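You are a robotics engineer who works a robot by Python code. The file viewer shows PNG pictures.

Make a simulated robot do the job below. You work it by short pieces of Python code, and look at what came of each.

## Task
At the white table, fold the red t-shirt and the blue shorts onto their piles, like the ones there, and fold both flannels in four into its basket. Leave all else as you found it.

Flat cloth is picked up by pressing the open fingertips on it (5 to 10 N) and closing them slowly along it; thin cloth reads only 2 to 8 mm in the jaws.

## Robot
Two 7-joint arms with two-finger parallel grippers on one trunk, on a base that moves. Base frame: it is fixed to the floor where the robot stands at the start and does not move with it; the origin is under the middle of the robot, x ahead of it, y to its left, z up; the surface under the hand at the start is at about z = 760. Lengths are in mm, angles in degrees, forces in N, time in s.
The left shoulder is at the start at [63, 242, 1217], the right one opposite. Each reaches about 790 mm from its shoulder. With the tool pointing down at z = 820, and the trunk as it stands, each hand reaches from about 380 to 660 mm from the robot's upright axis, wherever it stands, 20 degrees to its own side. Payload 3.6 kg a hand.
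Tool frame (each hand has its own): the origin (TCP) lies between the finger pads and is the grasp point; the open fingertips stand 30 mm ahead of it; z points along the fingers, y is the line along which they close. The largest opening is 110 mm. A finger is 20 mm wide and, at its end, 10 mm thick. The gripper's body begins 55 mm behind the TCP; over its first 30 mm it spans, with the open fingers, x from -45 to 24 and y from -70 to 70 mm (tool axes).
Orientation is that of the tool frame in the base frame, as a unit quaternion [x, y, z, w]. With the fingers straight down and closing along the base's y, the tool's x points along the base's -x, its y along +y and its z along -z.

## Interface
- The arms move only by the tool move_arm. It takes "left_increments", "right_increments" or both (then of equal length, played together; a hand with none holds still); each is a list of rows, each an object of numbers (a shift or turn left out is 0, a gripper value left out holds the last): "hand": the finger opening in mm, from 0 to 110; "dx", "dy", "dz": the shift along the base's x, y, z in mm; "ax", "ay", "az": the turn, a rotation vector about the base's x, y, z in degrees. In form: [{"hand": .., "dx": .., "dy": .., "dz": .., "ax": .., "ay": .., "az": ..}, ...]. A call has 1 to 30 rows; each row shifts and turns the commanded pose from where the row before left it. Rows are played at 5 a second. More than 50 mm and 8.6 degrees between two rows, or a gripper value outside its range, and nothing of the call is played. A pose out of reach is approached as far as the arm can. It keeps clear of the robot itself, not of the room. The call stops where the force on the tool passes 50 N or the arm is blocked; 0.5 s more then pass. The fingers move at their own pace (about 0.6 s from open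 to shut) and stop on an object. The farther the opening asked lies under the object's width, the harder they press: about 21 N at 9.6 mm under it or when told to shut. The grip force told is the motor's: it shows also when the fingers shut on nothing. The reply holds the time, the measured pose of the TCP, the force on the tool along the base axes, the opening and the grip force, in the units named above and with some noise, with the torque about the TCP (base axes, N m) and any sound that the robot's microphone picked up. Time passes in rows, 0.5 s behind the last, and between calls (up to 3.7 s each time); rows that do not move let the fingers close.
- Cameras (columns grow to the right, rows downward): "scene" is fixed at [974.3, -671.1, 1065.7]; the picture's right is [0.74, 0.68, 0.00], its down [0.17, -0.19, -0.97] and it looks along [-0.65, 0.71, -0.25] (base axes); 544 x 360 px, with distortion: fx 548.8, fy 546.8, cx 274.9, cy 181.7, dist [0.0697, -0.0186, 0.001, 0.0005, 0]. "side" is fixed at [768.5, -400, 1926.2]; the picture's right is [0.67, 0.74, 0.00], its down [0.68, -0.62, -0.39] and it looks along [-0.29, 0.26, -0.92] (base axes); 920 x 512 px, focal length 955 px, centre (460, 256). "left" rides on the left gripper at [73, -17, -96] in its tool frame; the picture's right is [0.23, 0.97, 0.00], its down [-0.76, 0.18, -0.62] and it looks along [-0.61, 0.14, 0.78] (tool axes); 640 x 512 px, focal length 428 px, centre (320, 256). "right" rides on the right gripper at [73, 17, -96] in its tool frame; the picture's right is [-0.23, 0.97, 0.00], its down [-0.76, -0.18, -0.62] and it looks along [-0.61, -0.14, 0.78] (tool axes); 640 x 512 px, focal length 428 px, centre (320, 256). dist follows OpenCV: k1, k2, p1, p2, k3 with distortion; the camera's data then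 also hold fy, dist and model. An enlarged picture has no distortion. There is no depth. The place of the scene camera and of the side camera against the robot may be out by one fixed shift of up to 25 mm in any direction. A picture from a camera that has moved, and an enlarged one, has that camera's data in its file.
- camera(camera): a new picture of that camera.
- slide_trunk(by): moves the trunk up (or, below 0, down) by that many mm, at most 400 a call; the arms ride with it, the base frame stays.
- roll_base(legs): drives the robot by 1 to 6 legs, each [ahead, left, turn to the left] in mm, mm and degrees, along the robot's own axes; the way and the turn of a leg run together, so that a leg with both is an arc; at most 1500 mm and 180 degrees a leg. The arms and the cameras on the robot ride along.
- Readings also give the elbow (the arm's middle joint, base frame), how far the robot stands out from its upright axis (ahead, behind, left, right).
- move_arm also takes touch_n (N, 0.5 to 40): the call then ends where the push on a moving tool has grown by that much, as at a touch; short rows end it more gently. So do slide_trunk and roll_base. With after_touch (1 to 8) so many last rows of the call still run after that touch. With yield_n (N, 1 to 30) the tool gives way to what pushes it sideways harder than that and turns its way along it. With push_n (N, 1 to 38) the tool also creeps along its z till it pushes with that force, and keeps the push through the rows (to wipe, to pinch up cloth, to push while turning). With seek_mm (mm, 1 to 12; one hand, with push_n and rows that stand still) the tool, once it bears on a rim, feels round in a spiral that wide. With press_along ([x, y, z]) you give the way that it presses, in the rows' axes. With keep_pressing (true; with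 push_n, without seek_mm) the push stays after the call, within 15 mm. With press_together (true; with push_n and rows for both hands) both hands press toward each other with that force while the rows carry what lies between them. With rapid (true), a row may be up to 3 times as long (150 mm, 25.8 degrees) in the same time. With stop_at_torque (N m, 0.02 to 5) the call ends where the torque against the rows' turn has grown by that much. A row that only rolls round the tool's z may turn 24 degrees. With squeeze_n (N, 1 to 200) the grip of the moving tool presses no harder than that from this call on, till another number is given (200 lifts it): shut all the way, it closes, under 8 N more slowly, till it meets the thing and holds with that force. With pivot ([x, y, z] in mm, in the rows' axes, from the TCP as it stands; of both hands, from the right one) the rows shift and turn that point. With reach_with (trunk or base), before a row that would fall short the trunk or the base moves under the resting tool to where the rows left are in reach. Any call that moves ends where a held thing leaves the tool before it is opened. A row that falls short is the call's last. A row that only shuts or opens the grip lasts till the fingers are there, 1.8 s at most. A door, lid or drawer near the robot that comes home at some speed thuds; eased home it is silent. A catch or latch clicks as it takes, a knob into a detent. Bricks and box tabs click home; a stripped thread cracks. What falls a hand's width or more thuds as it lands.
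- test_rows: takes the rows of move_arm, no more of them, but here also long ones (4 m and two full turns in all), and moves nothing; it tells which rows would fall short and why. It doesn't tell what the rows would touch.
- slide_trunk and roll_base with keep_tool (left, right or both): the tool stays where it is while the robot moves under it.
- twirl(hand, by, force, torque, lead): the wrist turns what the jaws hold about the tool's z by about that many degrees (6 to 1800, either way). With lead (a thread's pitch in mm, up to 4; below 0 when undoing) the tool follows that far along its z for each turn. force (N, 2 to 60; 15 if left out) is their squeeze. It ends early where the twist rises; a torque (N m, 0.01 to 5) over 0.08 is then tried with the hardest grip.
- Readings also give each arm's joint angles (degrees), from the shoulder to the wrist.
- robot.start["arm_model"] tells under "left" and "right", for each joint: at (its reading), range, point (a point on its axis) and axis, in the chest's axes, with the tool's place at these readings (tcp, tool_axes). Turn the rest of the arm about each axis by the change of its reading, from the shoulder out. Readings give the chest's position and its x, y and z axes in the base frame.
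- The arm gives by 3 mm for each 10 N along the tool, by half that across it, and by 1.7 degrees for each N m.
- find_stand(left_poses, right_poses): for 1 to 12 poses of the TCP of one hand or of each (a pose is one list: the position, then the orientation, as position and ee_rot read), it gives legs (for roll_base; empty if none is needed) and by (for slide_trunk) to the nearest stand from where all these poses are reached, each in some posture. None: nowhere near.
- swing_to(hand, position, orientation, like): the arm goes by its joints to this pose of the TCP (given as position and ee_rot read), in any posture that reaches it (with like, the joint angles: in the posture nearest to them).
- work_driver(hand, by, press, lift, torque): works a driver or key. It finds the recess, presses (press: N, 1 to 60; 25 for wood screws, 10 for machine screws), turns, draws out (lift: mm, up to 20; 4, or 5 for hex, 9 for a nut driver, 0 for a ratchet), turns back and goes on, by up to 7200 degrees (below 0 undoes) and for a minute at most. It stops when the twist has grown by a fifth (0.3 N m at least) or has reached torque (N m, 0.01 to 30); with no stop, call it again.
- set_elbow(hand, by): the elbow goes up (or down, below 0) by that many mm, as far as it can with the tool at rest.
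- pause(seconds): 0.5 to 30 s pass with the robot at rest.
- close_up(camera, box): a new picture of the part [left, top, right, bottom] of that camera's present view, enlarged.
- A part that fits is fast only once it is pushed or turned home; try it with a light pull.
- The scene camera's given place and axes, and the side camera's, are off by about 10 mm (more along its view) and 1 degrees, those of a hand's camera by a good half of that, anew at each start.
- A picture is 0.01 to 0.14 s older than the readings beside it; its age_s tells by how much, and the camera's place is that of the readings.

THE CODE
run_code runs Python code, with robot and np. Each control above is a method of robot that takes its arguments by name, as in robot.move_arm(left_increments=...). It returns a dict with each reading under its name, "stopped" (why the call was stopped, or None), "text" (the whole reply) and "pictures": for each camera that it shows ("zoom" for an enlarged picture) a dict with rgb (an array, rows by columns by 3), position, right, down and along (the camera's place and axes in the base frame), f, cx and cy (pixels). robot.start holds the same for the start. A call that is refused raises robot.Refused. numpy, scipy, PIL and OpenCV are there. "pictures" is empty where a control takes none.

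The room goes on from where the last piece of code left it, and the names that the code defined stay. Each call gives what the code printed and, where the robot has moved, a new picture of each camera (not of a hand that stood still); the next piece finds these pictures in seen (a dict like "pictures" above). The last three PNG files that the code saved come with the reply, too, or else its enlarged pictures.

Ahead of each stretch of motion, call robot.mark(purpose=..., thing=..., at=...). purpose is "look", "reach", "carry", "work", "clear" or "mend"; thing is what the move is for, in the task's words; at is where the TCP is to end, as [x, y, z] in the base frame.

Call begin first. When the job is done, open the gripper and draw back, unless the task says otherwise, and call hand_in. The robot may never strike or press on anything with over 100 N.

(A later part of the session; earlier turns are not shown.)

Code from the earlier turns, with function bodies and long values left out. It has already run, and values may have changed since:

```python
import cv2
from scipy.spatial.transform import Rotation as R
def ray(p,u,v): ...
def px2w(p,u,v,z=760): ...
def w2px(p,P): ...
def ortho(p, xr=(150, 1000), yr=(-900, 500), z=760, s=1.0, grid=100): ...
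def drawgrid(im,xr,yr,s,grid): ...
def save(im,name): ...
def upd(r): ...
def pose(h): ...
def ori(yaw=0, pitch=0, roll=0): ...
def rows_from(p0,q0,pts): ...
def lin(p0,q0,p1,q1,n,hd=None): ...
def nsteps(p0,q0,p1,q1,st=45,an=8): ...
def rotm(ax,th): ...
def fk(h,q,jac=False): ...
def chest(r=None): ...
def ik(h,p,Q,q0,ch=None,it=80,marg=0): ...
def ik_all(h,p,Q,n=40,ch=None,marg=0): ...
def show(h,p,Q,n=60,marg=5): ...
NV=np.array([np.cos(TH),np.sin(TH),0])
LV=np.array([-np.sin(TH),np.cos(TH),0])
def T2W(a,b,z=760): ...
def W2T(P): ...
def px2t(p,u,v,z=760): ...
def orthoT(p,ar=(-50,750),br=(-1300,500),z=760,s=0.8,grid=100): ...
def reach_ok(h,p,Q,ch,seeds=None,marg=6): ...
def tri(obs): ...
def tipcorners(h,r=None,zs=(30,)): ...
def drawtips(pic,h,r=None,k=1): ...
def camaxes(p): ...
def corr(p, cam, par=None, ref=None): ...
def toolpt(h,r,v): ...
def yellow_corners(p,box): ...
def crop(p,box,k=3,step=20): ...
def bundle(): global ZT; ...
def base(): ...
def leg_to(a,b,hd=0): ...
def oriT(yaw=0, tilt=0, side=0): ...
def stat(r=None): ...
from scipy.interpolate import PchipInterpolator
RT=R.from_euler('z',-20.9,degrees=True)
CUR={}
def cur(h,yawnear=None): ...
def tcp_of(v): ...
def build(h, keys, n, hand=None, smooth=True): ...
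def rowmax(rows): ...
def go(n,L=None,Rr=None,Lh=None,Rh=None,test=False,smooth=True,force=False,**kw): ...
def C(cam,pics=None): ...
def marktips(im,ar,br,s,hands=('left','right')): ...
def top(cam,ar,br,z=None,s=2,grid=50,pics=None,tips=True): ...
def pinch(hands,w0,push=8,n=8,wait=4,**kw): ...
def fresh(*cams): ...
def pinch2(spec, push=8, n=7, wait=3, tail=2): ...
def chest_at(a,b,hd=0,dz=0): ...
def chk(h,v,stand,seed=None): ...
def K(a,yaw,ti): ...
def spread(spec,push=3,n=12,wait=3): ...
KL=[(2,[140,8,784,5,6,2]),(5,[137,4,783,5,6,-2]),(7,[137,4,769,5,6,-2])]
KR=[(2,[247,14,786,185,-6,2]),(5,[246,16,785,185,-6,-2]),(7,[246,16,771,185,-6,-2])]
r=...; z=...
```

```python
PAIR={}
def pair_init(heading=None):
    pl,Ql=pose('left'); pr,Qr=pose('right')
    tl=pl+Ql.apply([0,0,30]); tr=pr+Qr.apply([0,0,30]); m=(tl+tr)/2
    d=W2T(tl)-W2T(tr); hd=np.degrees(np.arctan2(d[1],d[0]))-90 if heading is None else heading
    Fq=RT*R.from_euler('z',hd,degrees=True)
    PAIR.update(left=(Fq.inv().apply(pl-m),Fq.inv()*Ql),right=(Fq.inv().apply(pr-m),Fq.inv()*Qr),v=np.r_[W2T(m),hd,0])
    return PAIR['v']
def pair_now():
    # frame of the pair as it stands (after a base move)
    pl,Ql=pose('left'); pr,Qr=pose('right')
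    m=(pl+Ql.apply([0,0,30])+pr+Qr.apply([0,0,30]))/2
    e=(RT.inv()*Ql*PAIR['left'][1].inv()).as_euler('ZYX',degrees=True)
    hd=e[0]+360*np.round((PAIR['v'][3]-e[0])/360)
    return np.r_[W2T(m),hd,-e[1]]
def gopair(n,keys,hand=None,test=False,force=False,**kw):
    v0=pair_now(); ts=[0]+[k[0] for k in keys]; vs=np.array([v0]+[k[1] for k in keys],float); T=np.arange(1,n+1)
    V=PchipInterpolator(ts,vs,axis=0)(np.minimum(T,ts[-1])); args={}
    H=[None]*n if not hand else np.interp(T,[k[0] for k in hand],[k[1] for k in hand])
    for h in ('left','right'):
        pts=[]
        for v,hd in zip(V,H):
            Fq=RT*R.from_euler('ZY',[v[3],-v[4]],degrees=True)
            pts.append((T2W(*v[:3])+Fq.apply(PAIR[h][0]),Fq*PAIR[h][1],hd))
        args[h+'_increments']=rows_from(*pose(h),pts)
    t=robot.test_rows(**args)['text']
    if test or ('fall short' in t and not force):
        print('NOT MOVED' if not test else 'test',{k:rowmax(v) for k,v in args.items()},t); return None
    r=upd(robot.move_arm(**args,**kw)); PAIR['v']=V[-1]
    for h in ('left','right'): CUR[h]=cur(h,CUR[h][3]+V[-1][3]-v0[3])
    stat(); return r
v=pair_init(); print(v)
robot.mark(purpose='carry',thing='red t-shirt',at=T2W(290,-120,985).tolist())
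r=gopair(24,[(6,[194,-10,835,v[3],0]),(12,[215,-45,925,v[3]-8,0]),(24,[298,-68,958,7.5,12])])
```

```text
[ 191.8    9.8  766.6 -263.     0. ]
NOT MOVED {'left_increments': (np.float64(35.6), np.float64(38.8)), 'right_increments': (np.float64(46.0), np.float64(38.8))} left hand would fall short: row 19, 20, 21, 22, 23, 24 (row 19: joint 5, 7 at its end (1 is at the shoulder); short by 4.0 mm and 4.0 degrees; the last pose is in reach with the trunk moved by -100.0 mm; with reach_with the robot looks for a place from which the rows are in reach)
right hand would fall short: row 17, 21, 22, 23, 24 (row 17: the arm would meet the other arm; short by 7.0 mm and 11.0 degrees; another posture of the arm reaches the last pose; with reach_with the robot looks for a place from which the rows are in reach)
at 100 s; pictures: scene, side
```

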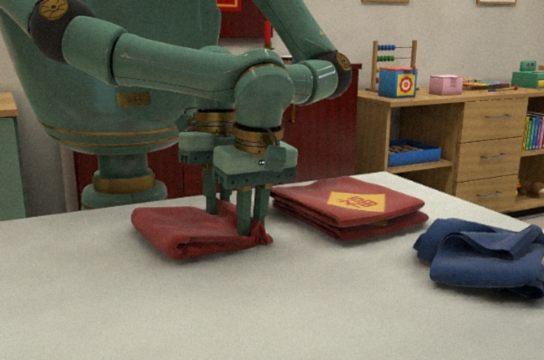

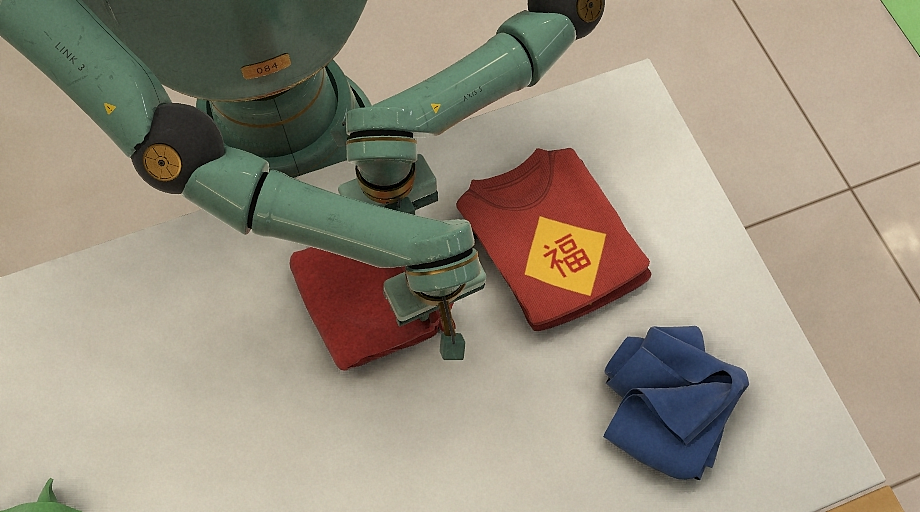

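```python
v=pair_init(97.0); print(v)
keys=[(6,[194,-10,835,97,0]),(12,[215,-45,925,82,0]),(28,[298,-68,958,7.5,12])]
gopair(28,keys,test=True)
```

```text
[191.8   9.8 766.6  97.    0. ]
test {'left_increments': (np.float64(19.5), np.float64(6.3)), 'right_increments': (np.float64(21.4), np.float64(6.3))} every row is in reach
at 104 s; pictures: scene, side
```

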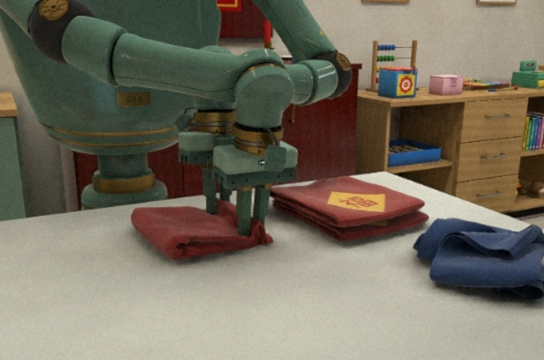

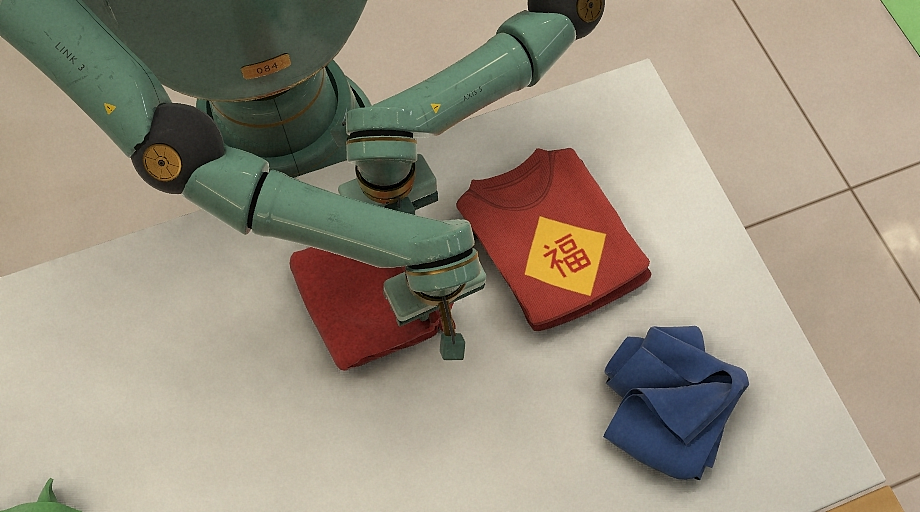

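```python
robot.mark(purpose='carry',thing='red t-shirt',at=T2W(290,-120,985).tolist())
r=gopair(28,keys)
```

```text
t 110.0 stopped None base [-207.8  -81.8   -0.1] chest z 1218.9
  left tip [291.  -13.9 952.2] w 11.6 gf 15.3 F [0.1, -1.3, -0.4] q [61, 17, -53, 101, 102, -138, 29]
  right tip [ 304.3 -121.8  955. ] w 12.0 gf 16.7 F [-0.1, 1.2, -0.1] q [72, 20, -66, 96, 100, -117, 10]
  > left joints allow a turn about the tool's z of: [210.0, -150.0] | right joints allow a turn about the tool's z of: [160.0, -180.0]
at 110 s; pictures: scene, right, left, side
```

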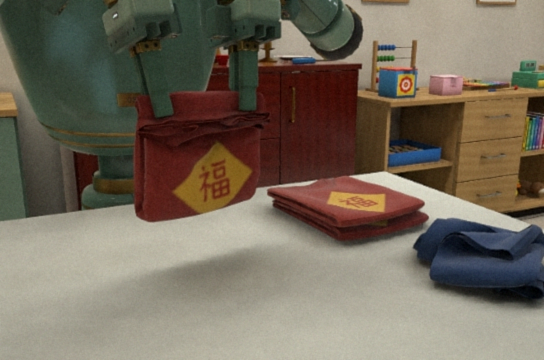

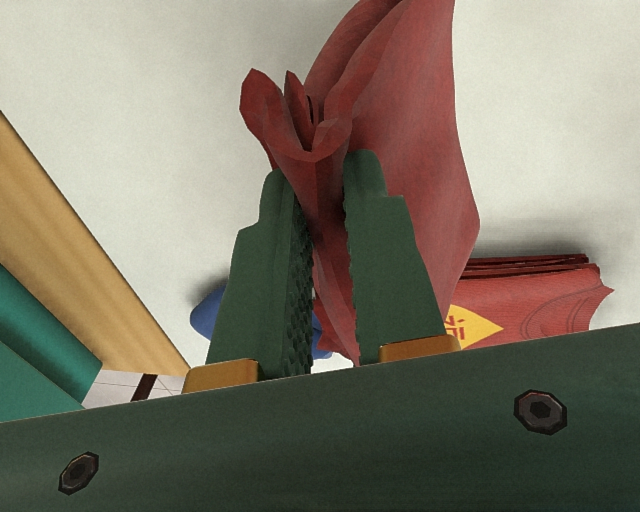

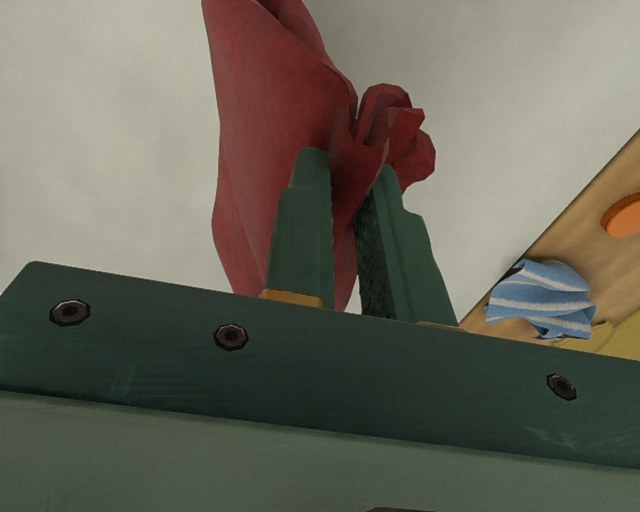

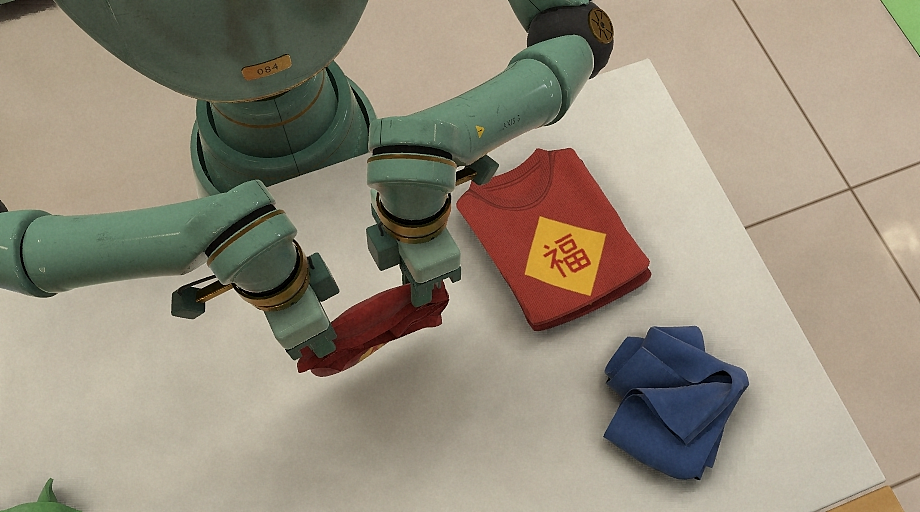

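```python
def px2plane(p,u,v,P0_,n):
    d=ray(p,u,v); o=np.array(p['position']); return o+d*((P0_-o)@n)/(d@n)
nn=NV*np.cos(np.radians(7.5))+LV*np.sin(np.radians(7.5))
for uv in [(148,222),(250,197),(200,212),(150,95),(262,93)]: print(W2T(px2plane(C('scene'),*uv,T2W(300,-68),nn)))
X,res=tri([(C('scene'),(147,221)),(C('side'),(322,376))]); print(W2T(X),res)
robot.mark(purpose='carry',thing='red t-shirt',at=T2W(175,130,845).tolist())
upd(robot.roll_base(legs=[leg_to(-208,100,0)])); stat(); print(pair_now())
```

```text
[ 310.3 -146.4  828.6]
[291.8  -5.6 836.5]
[301.4 -78.7 828.7]
[ 308.9 -135.3  979.4]
[289.3  13.2 973.6]
[ 296.7 -141.1  824.5] [3.4 3.4]
t 111.9 stopped None base [-206.5  103.7    0. ] chest z 1218.8
  left tip [290.4 166.7 952.1] w 11.6 gf 16.2 F [-0.2, -1.4, -0.1] q [61, 17, -53, 101, 102, -139, 29]
  right tip [304.8  59.4 955. ] w 12.0 gf 17.4 F [0.0, 0.8, -0.5] q [72, 20, -66, 96, 100, -117, 10]
[297.6 113.  953.5   7.6  12.3]
at 112 s; pictures: scene, right, left, side
```

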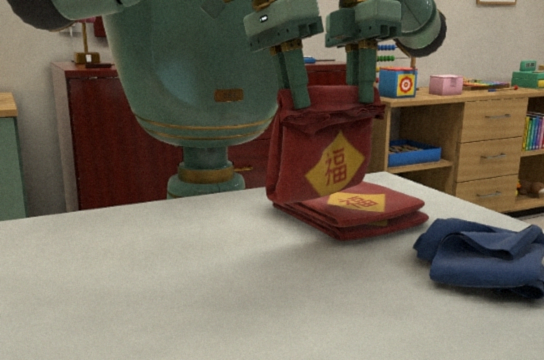

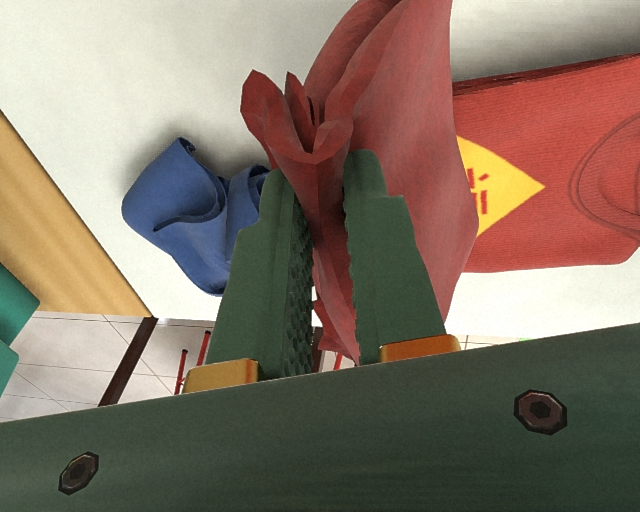

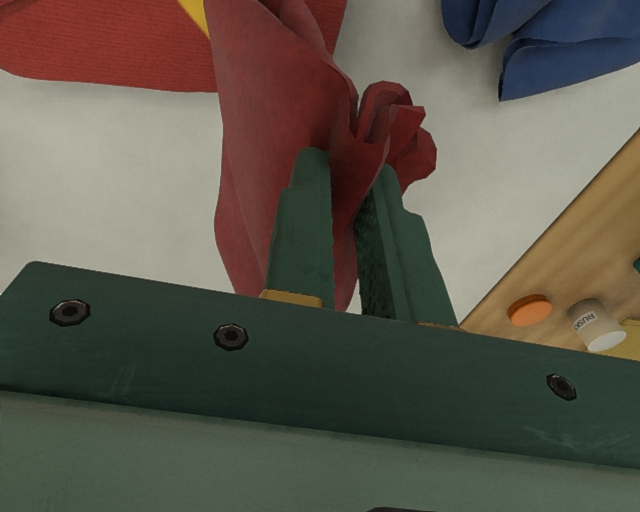

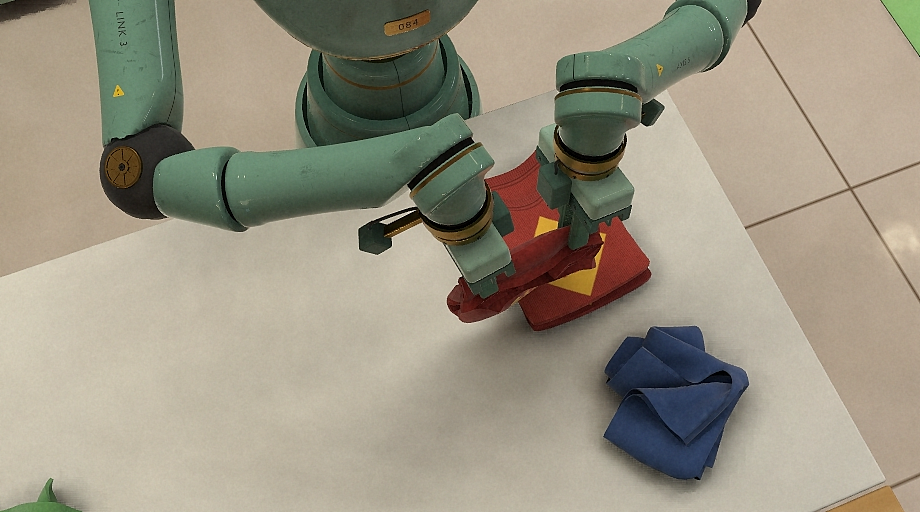

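```python
def pb(a): return 191+0.131*(a-202)
keys=[(6,[308,pb(308)-2,948,7.5,14]),(9,[303,pb(303),926,7.5,16]),(13,[268,pb(268),908,7.5,20]),(17,[226,pb(226),880,7.5,22]),(21,[196,pb(196),845,7.5,22]),(25,[183,pb(183),818,7.5,20])]
r=gopair(25,keys)
z=robot.close_up(camera='scene',box=[240,140,460,265])['pictures']['zoom']; save(cv2.resize(z['rgb'],None,fx=2,fy=2,interpolation=cv2.INTER_CUBIC),'z2.png')
F=fresh(); save(np.hstack([top(c,(60,360),(60,340),s=1.7,pics=F,z=808) for c in ('side','left','right')]),'z1.png')
```

```text
t 118.0 stopped None base [-206.4  103.9    0.1] chest z 1219.2
  left tip [175.5 243.4 819. ] w 12.0 gf 16.5 F [-0.8, -0.4, 5.3] q [25, 33, -50, 126, 62, -117, 12]
  right tip [189.  137.1 820.9] w 12.0 gf 17.1 F [0.3, 1.3, 3.4] q [54, 14, -82, 107, 65, -106, 24]
  > left joints allow a turn about the tool's z of: [200.0, -150.0] | right joints allow a turn about the tool's z of: [170.0, -230.0]
at 119 s; pictures: scene, right, left, side, z2.png, z1.png
```

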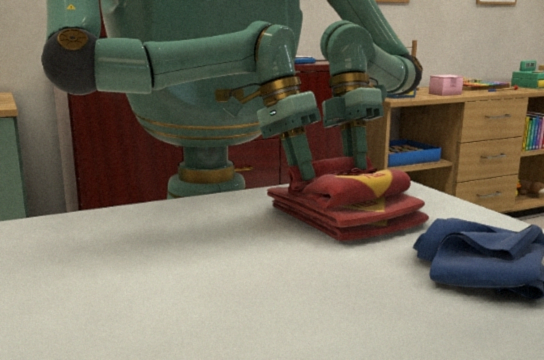

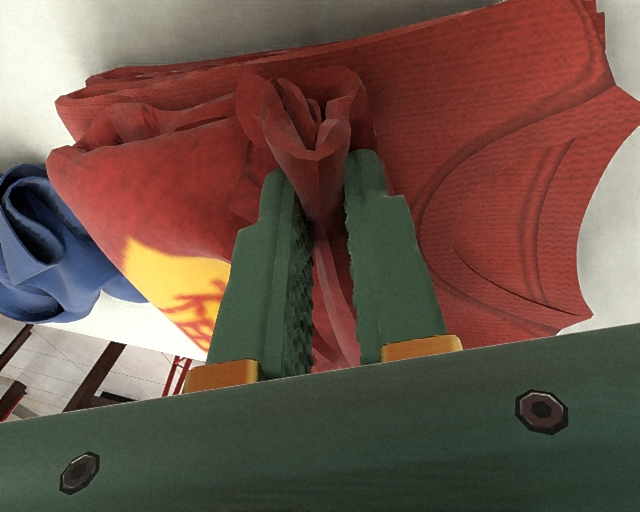

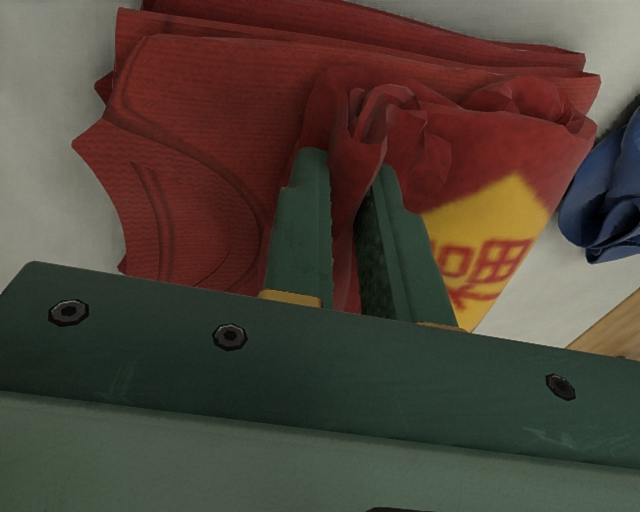

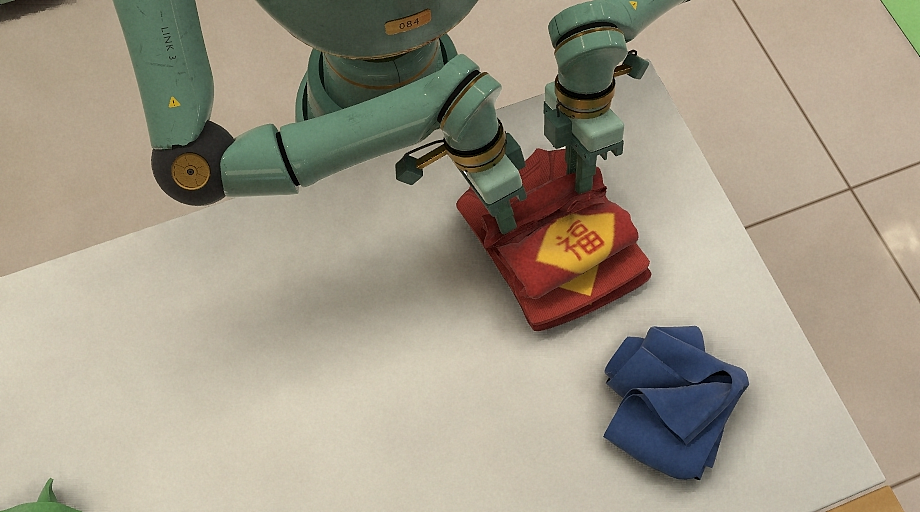

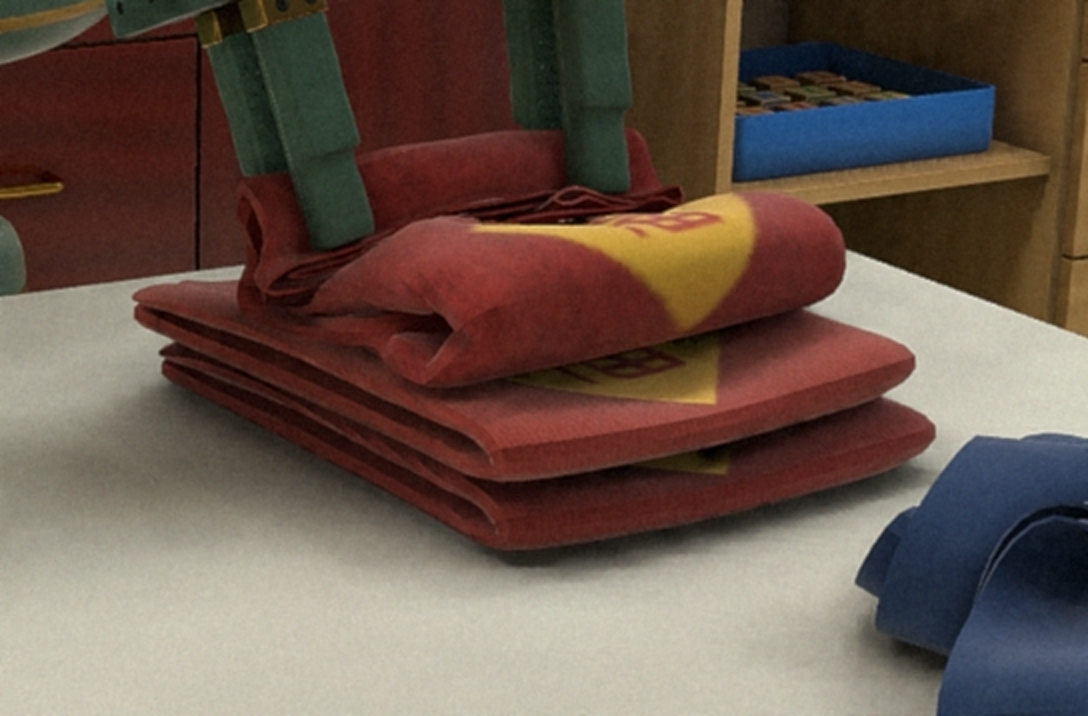

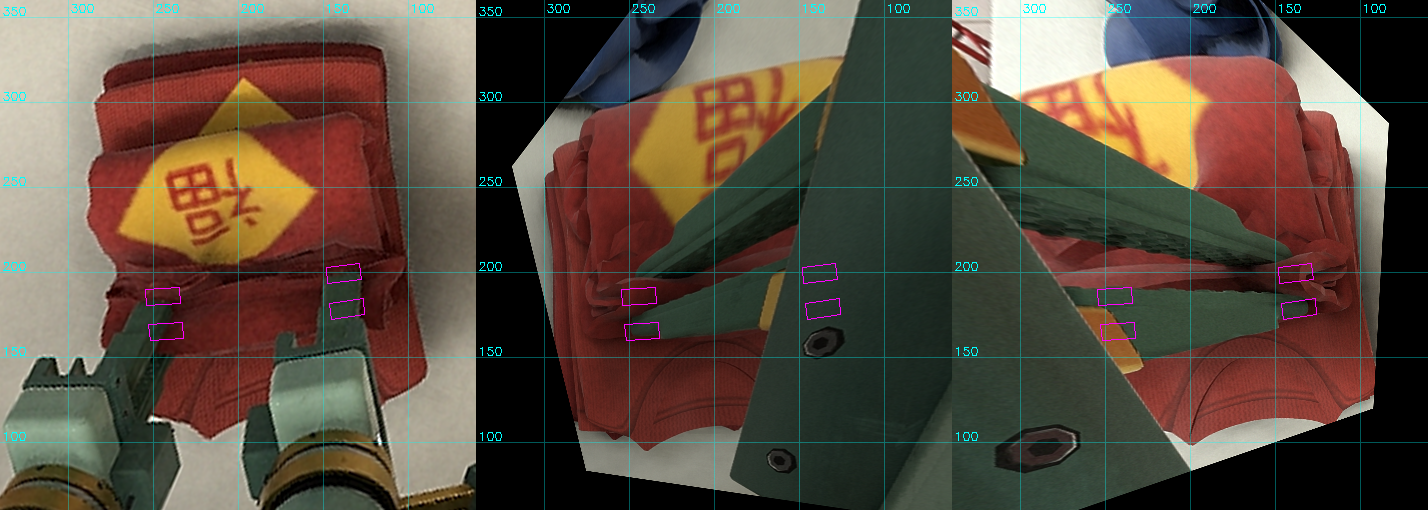

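```python
robot.mark(purpose='clear',thing='red t-shirt',at=T2W(225,140,895).tolist())
keys=[(3,[172,pb(172),826,7.5,14]),(7,[176,pb(176),862,7.5,6]),(11,[222,pb(222)+1,862,7.5,-3])]
r=gopair(11,keys,hand=[(1,22),(3,46),(7,46),(10,6)])
z=robot.close_up(camera='scene',box=[240,140,460,265])['pictures']['zoom']; save(cv2.resize(z['rgb'],None,fx=2,fy=2,interpolation=cv2.INTER_CUBIC),'z2.png')
F=fresh(); save(np.hstack([top(c,(60,360),(60,340),s=1.7,pics=F,z=818) for c in ('side','left','right')]),'z1.png')
```

```text
t 122.1 stopped None base [-206.5  103.8    0.1] chest z 1218.8
  left tip [215.3 248.2 858.8] w 6.0 gf 0.1 F [0.2, -0.3, -0.1] q [44, 29, -46, 106, 107, -135, 20]
  right tip [229.4 140.7 861.8] w 5.2 gf 0.1 F [-0.3, 0.0, 0.1] q [65, 6, -73, 83, 102, -115, 13]
  > left joints allow a turn about the tool's z of: [200.0, -160.0] | right joints allow a turn about the tool's z of: [160.0, -190.0]
at 122 s; pictures: scene, right, left, side, z2.png, z1.png
```

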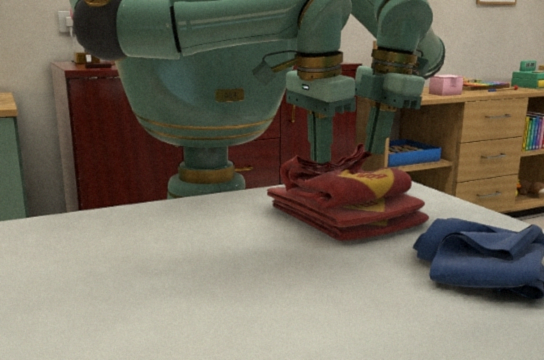

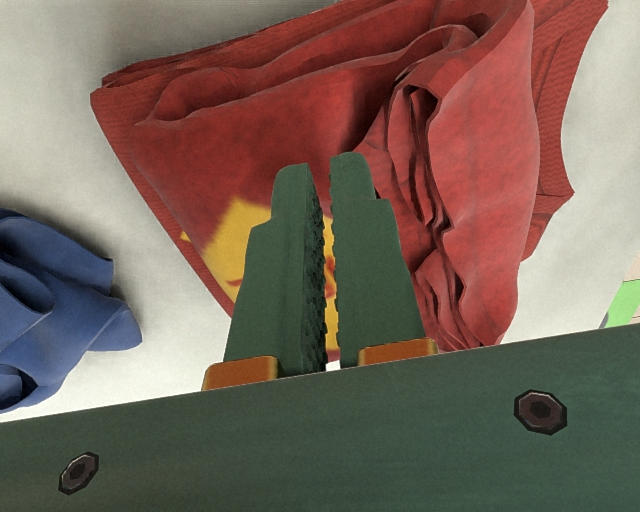

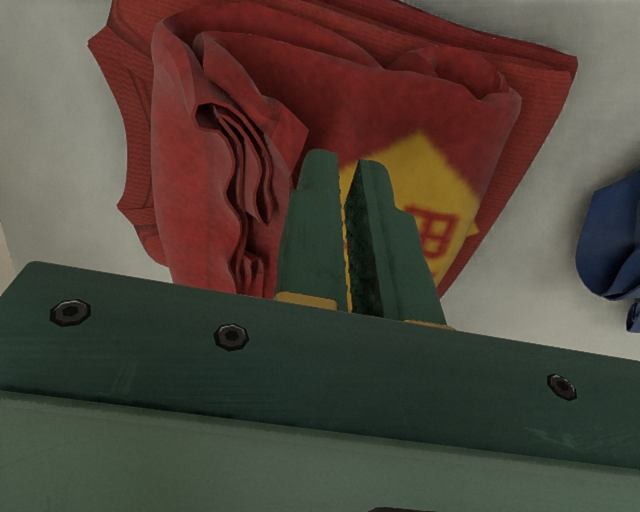

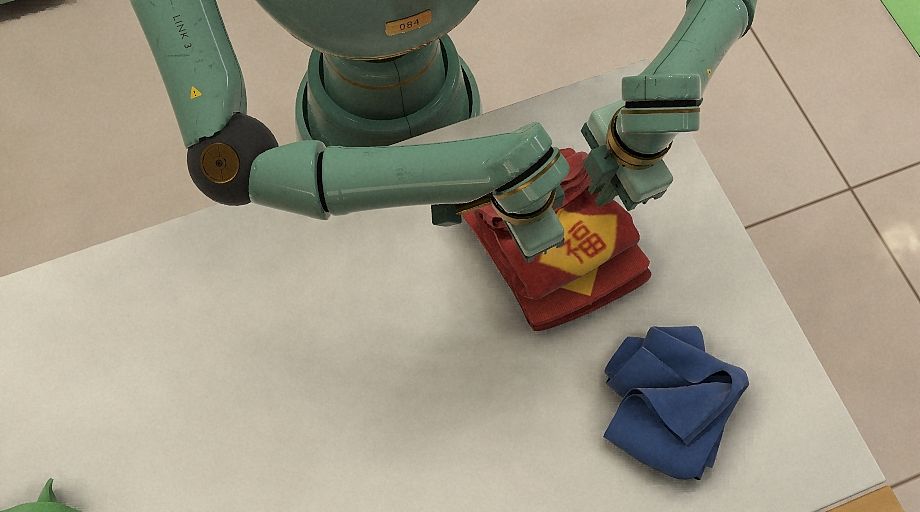

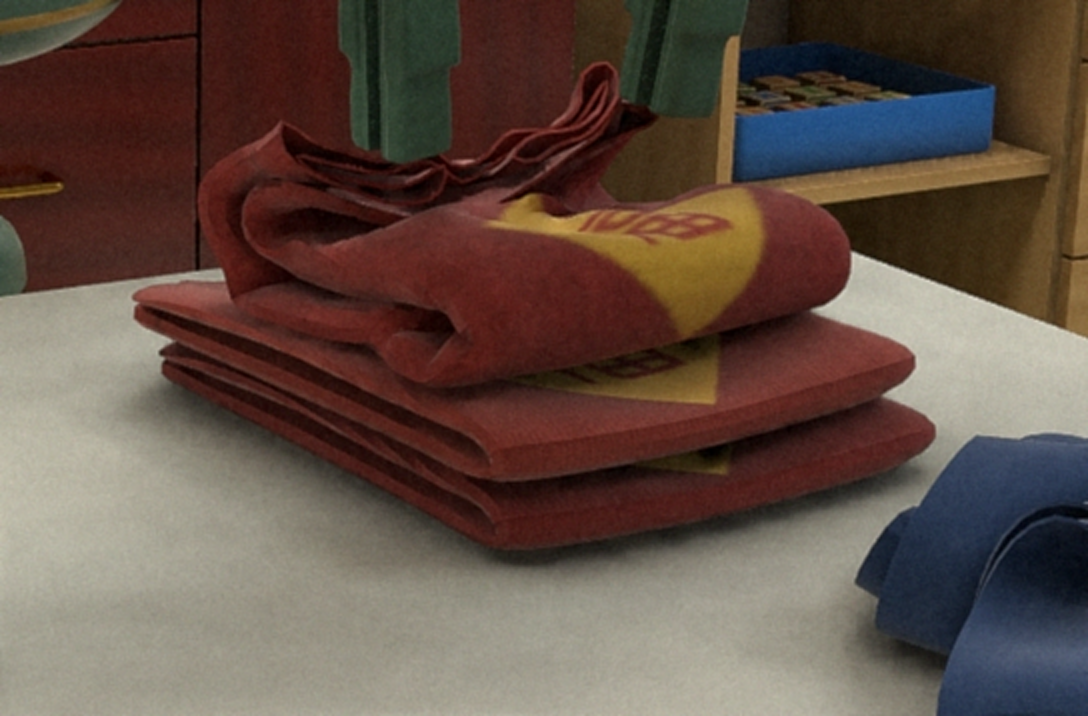

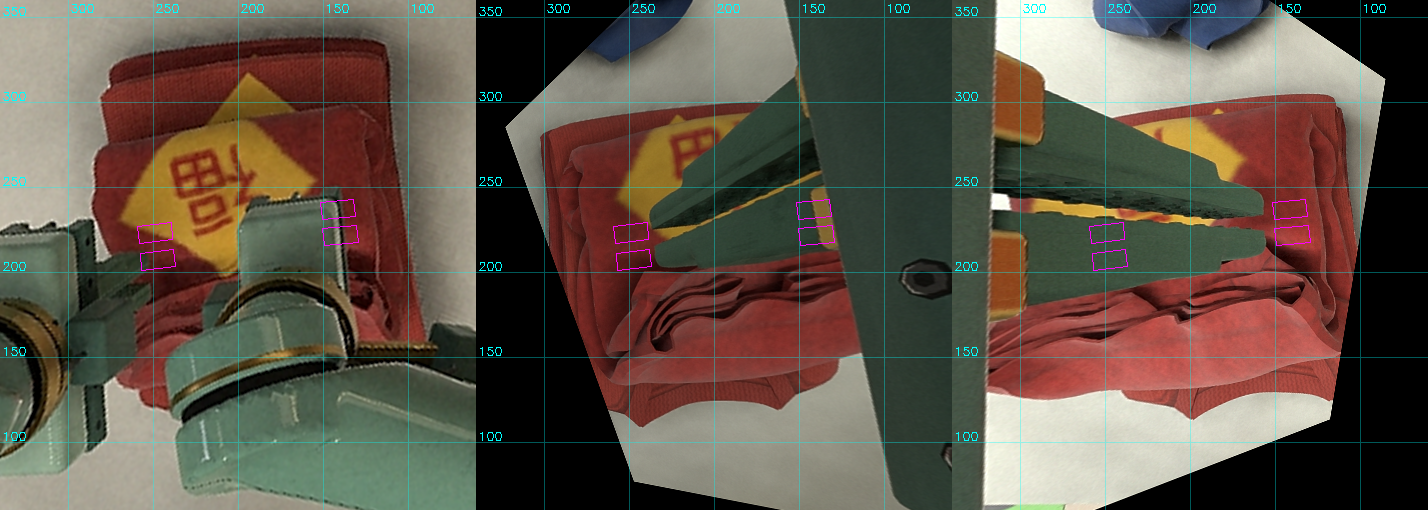

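```python
robot.mark(purpose='work',thing='red t-shirt',at=T2W(195,137,848).tolist())
r=gopair(6,[(2,[231,pb(231)+1,850,7.5,-3]),(6,[231,pb(231)+1,821,7.5,-3])])
u=np.array([-0.991,-0.131])*38
if r: r=spread({'left':(6,110,(u[0],u[1],2)),'right':(6,110,(u[0],u[1],2))},push=3,n=15,wait=4)
z=robot.close_up(camera='scene',box=[240,140,460,265])['pictures']['zoom']; save(cv2.resize(z['rgb'],None,fx=2,fy=2,interpolation=cv2.INTER_CUBIC),'z2.png')
F=fresh(); save(np.hstack([top(c,(60,360),(60,340),s=1.7,pics=F,z=812) for c in ('side','left','right')]),'z1.png')
```

```text
t 123.9 stopped None base [-206.4  103.8    0.1] chest z 1218.9
  left tip [224.1 249.  820.1] w 6.0 gf 0.0 F [0.1, -0.4, 0.4] q [39, 26, -44, 100, 97, -130, 10]
  right tip [237.7 143.7 822. ] w 5.2 gf 0.1 F [0.1, -0.3, 0.7] q [62, 4, -73, 77, 94, -109, 6]
  > left joints allow a turn about the tool's z of: [180.0, -160.0] | right joints allow a turn about the tool's z of: [170.0, -170.0]
t 128.3 stopped None base [-206.4  103.8    0. ] chest z 1218.9
  left tip [185.4 243.3 813.2] w 110.0 gf 0.0 F [1.5, -0.9, 2.5] q [36, 29, -46, 108, 95, -129, 15]
  right tip [199.3 139.  816.5] w 110.0 gf 0.0 F [1.0, -0.2, 2.2] q [59, 8, -76, 87, 94, -110, 13]
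  > left joints allow a turn about the tool's z of: [190.0, -160.0] | right joints allow a turn about the tool's z of: [160.0, -180.0]
at 128 s; pictures: scene, right, left, side, z2.png, z1.png
```

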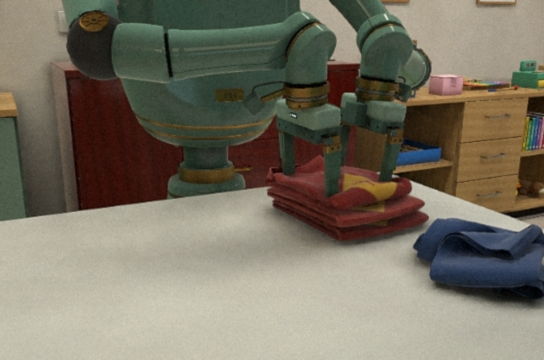

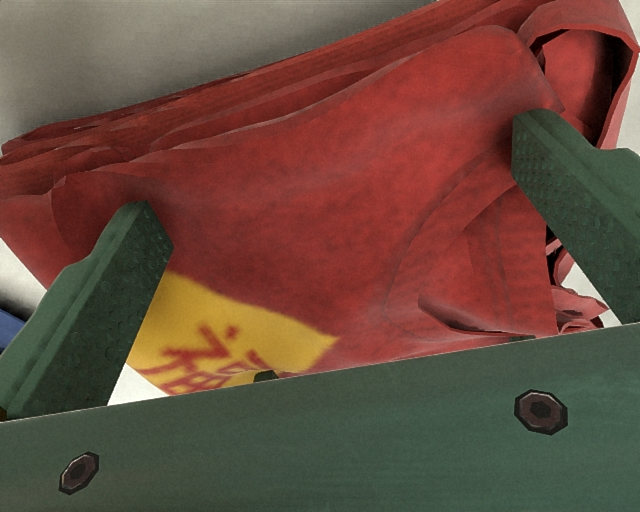

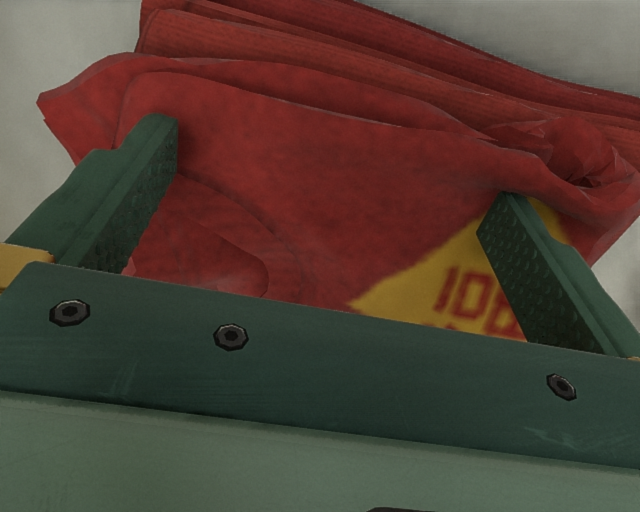

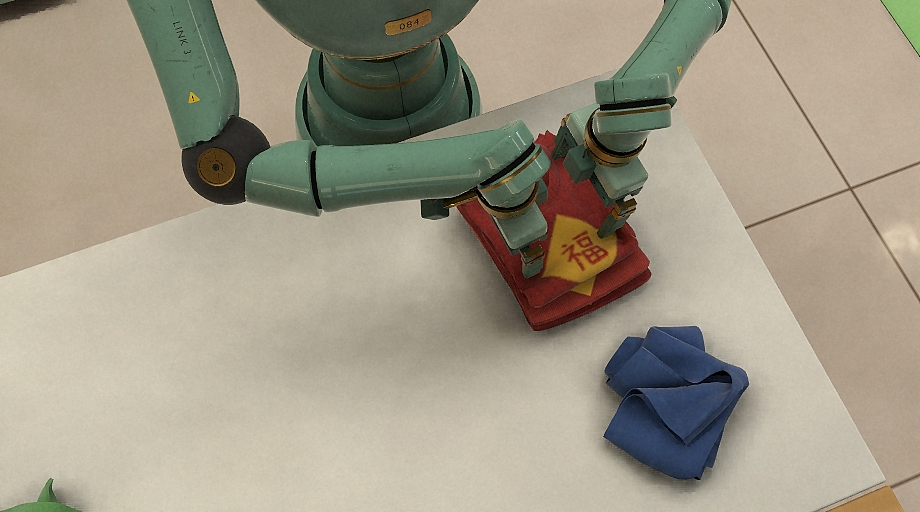

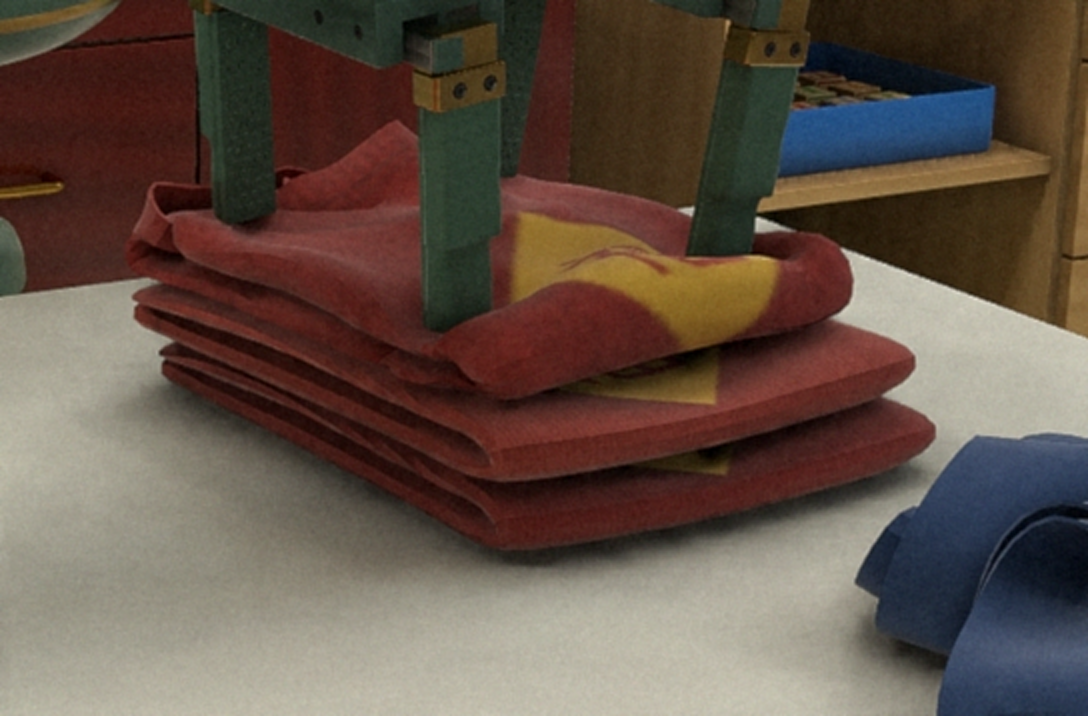

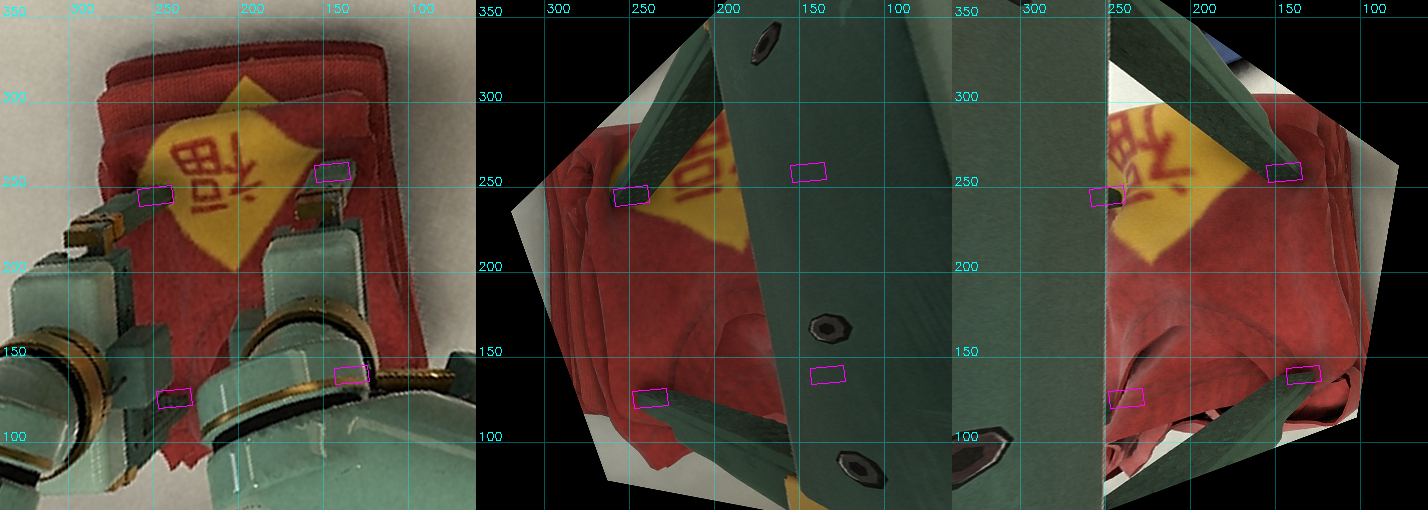

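```python
CUR['left']=cur('left',-85); CUR['right']=cur('right',95); print(CUR)
robot.mark(purpose='clear',thing='red t-shirt',at=T2W(200,139,900).tolist())
KL=[(4,[186,245,865,-80,0,0]),(16,[400,275,915,0,15,0])]
KR=[(4,[200,137,868,97,0,0]),(16,[230,-90,930,60,8,0])]
r=go(16,KL,KR,[(4,110),(12,60)],[(4,110),(12,60)])
z=robot.close_up(camera='scene',box=[240,140,460,265])['pictures']['zoom']; save(cv2.resize(z['rgb'],None,fx=2,fy=2,interpolation=cv2.INTER_CUBIC),'z2.png')
z=robot.close_up(camera='side',box=[420,110,690,350])['pictures']['zoom']; save(z['rgb'],'z1.png')
```

```text
{'left': array([185.4, 243.3, 813.2, -84.6,  -4.2,  -6.2]), 'right': array([199.3, 139. , 816.5,  95.5,  -4.5,   5.9])}
Traceback (most recent call last):
  File "code53", line 6, in <module>
    r=go(16,KL,KR,[(4,110),(12,60)],[(4,110),(12,60)])
  File "code17", line 35, in go
    r=upd(robot.move_arm(**args,**kw))
          ~~~~~~~~~~~~~~^^^^^^^^^^^^^
Refused: row 13 steps farther than a row can; nothing moved
at 128 s; pictures: scene, side
```

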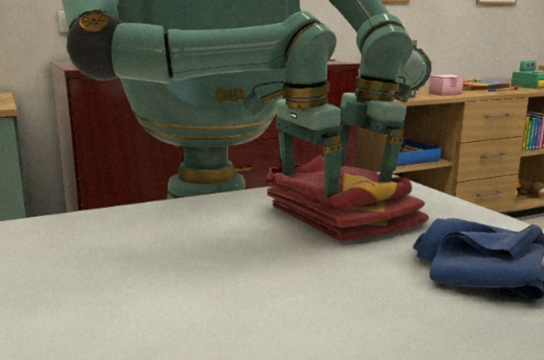

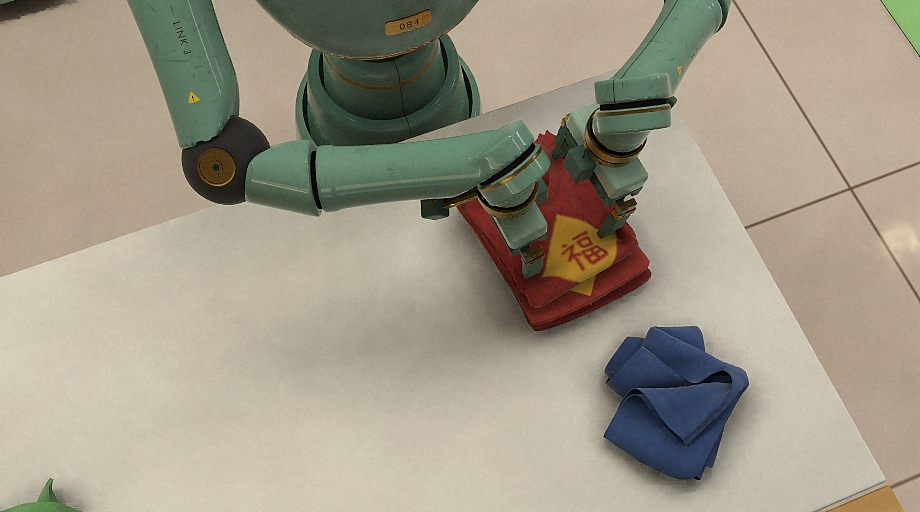

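```python
KL=[(4,[186,245,865,-78,0,0]),(19,[400,275,915,0,15,0])]
KR=[(4,[200,137,868,97,0,0]),(19,[230,-90,930,60,8,0])]
r=go(19,KL,KR,[(4,110),(12,60)],[(4,110),(12,60)])
z=robot.close_up(camera='scene',box=[240,140,460,265])['pictures']['zoom']; save(cv2.resize(z['rgb'],None,fx=2,fy=2,interpolation=cv2.INTER_CUBIC),'z2.png')
z=robot.close_up(camera='side',box=[420,110,690,350])['pictures']['zoom']; save(z['rgb'],'z1.png')
```

```text
t 133.1 stopped None base [-206.4  103.8    0. ] chest z 1218.4
  left tip [399.7 273.4 913.8] w 59.6 gf 0.0 F [0.2, 0.2, 0.3] q [60, 20, -45, 80, 80, -118, 76]
  right tip [230.2 -90.6 929.4] w 60.0 gf 0.1 F [-0.1, 0.2, 0.1] q [71, 47, -72, 120, 105, -115, 46]
  > left joints allow a turn about the tool's z of: [250.0, -140.0] | right joints allow a turn about the tool's z of: [130.0, -230.0]
at 133 s; pictures: scene, right, left, side, z2.png, z1.png
```

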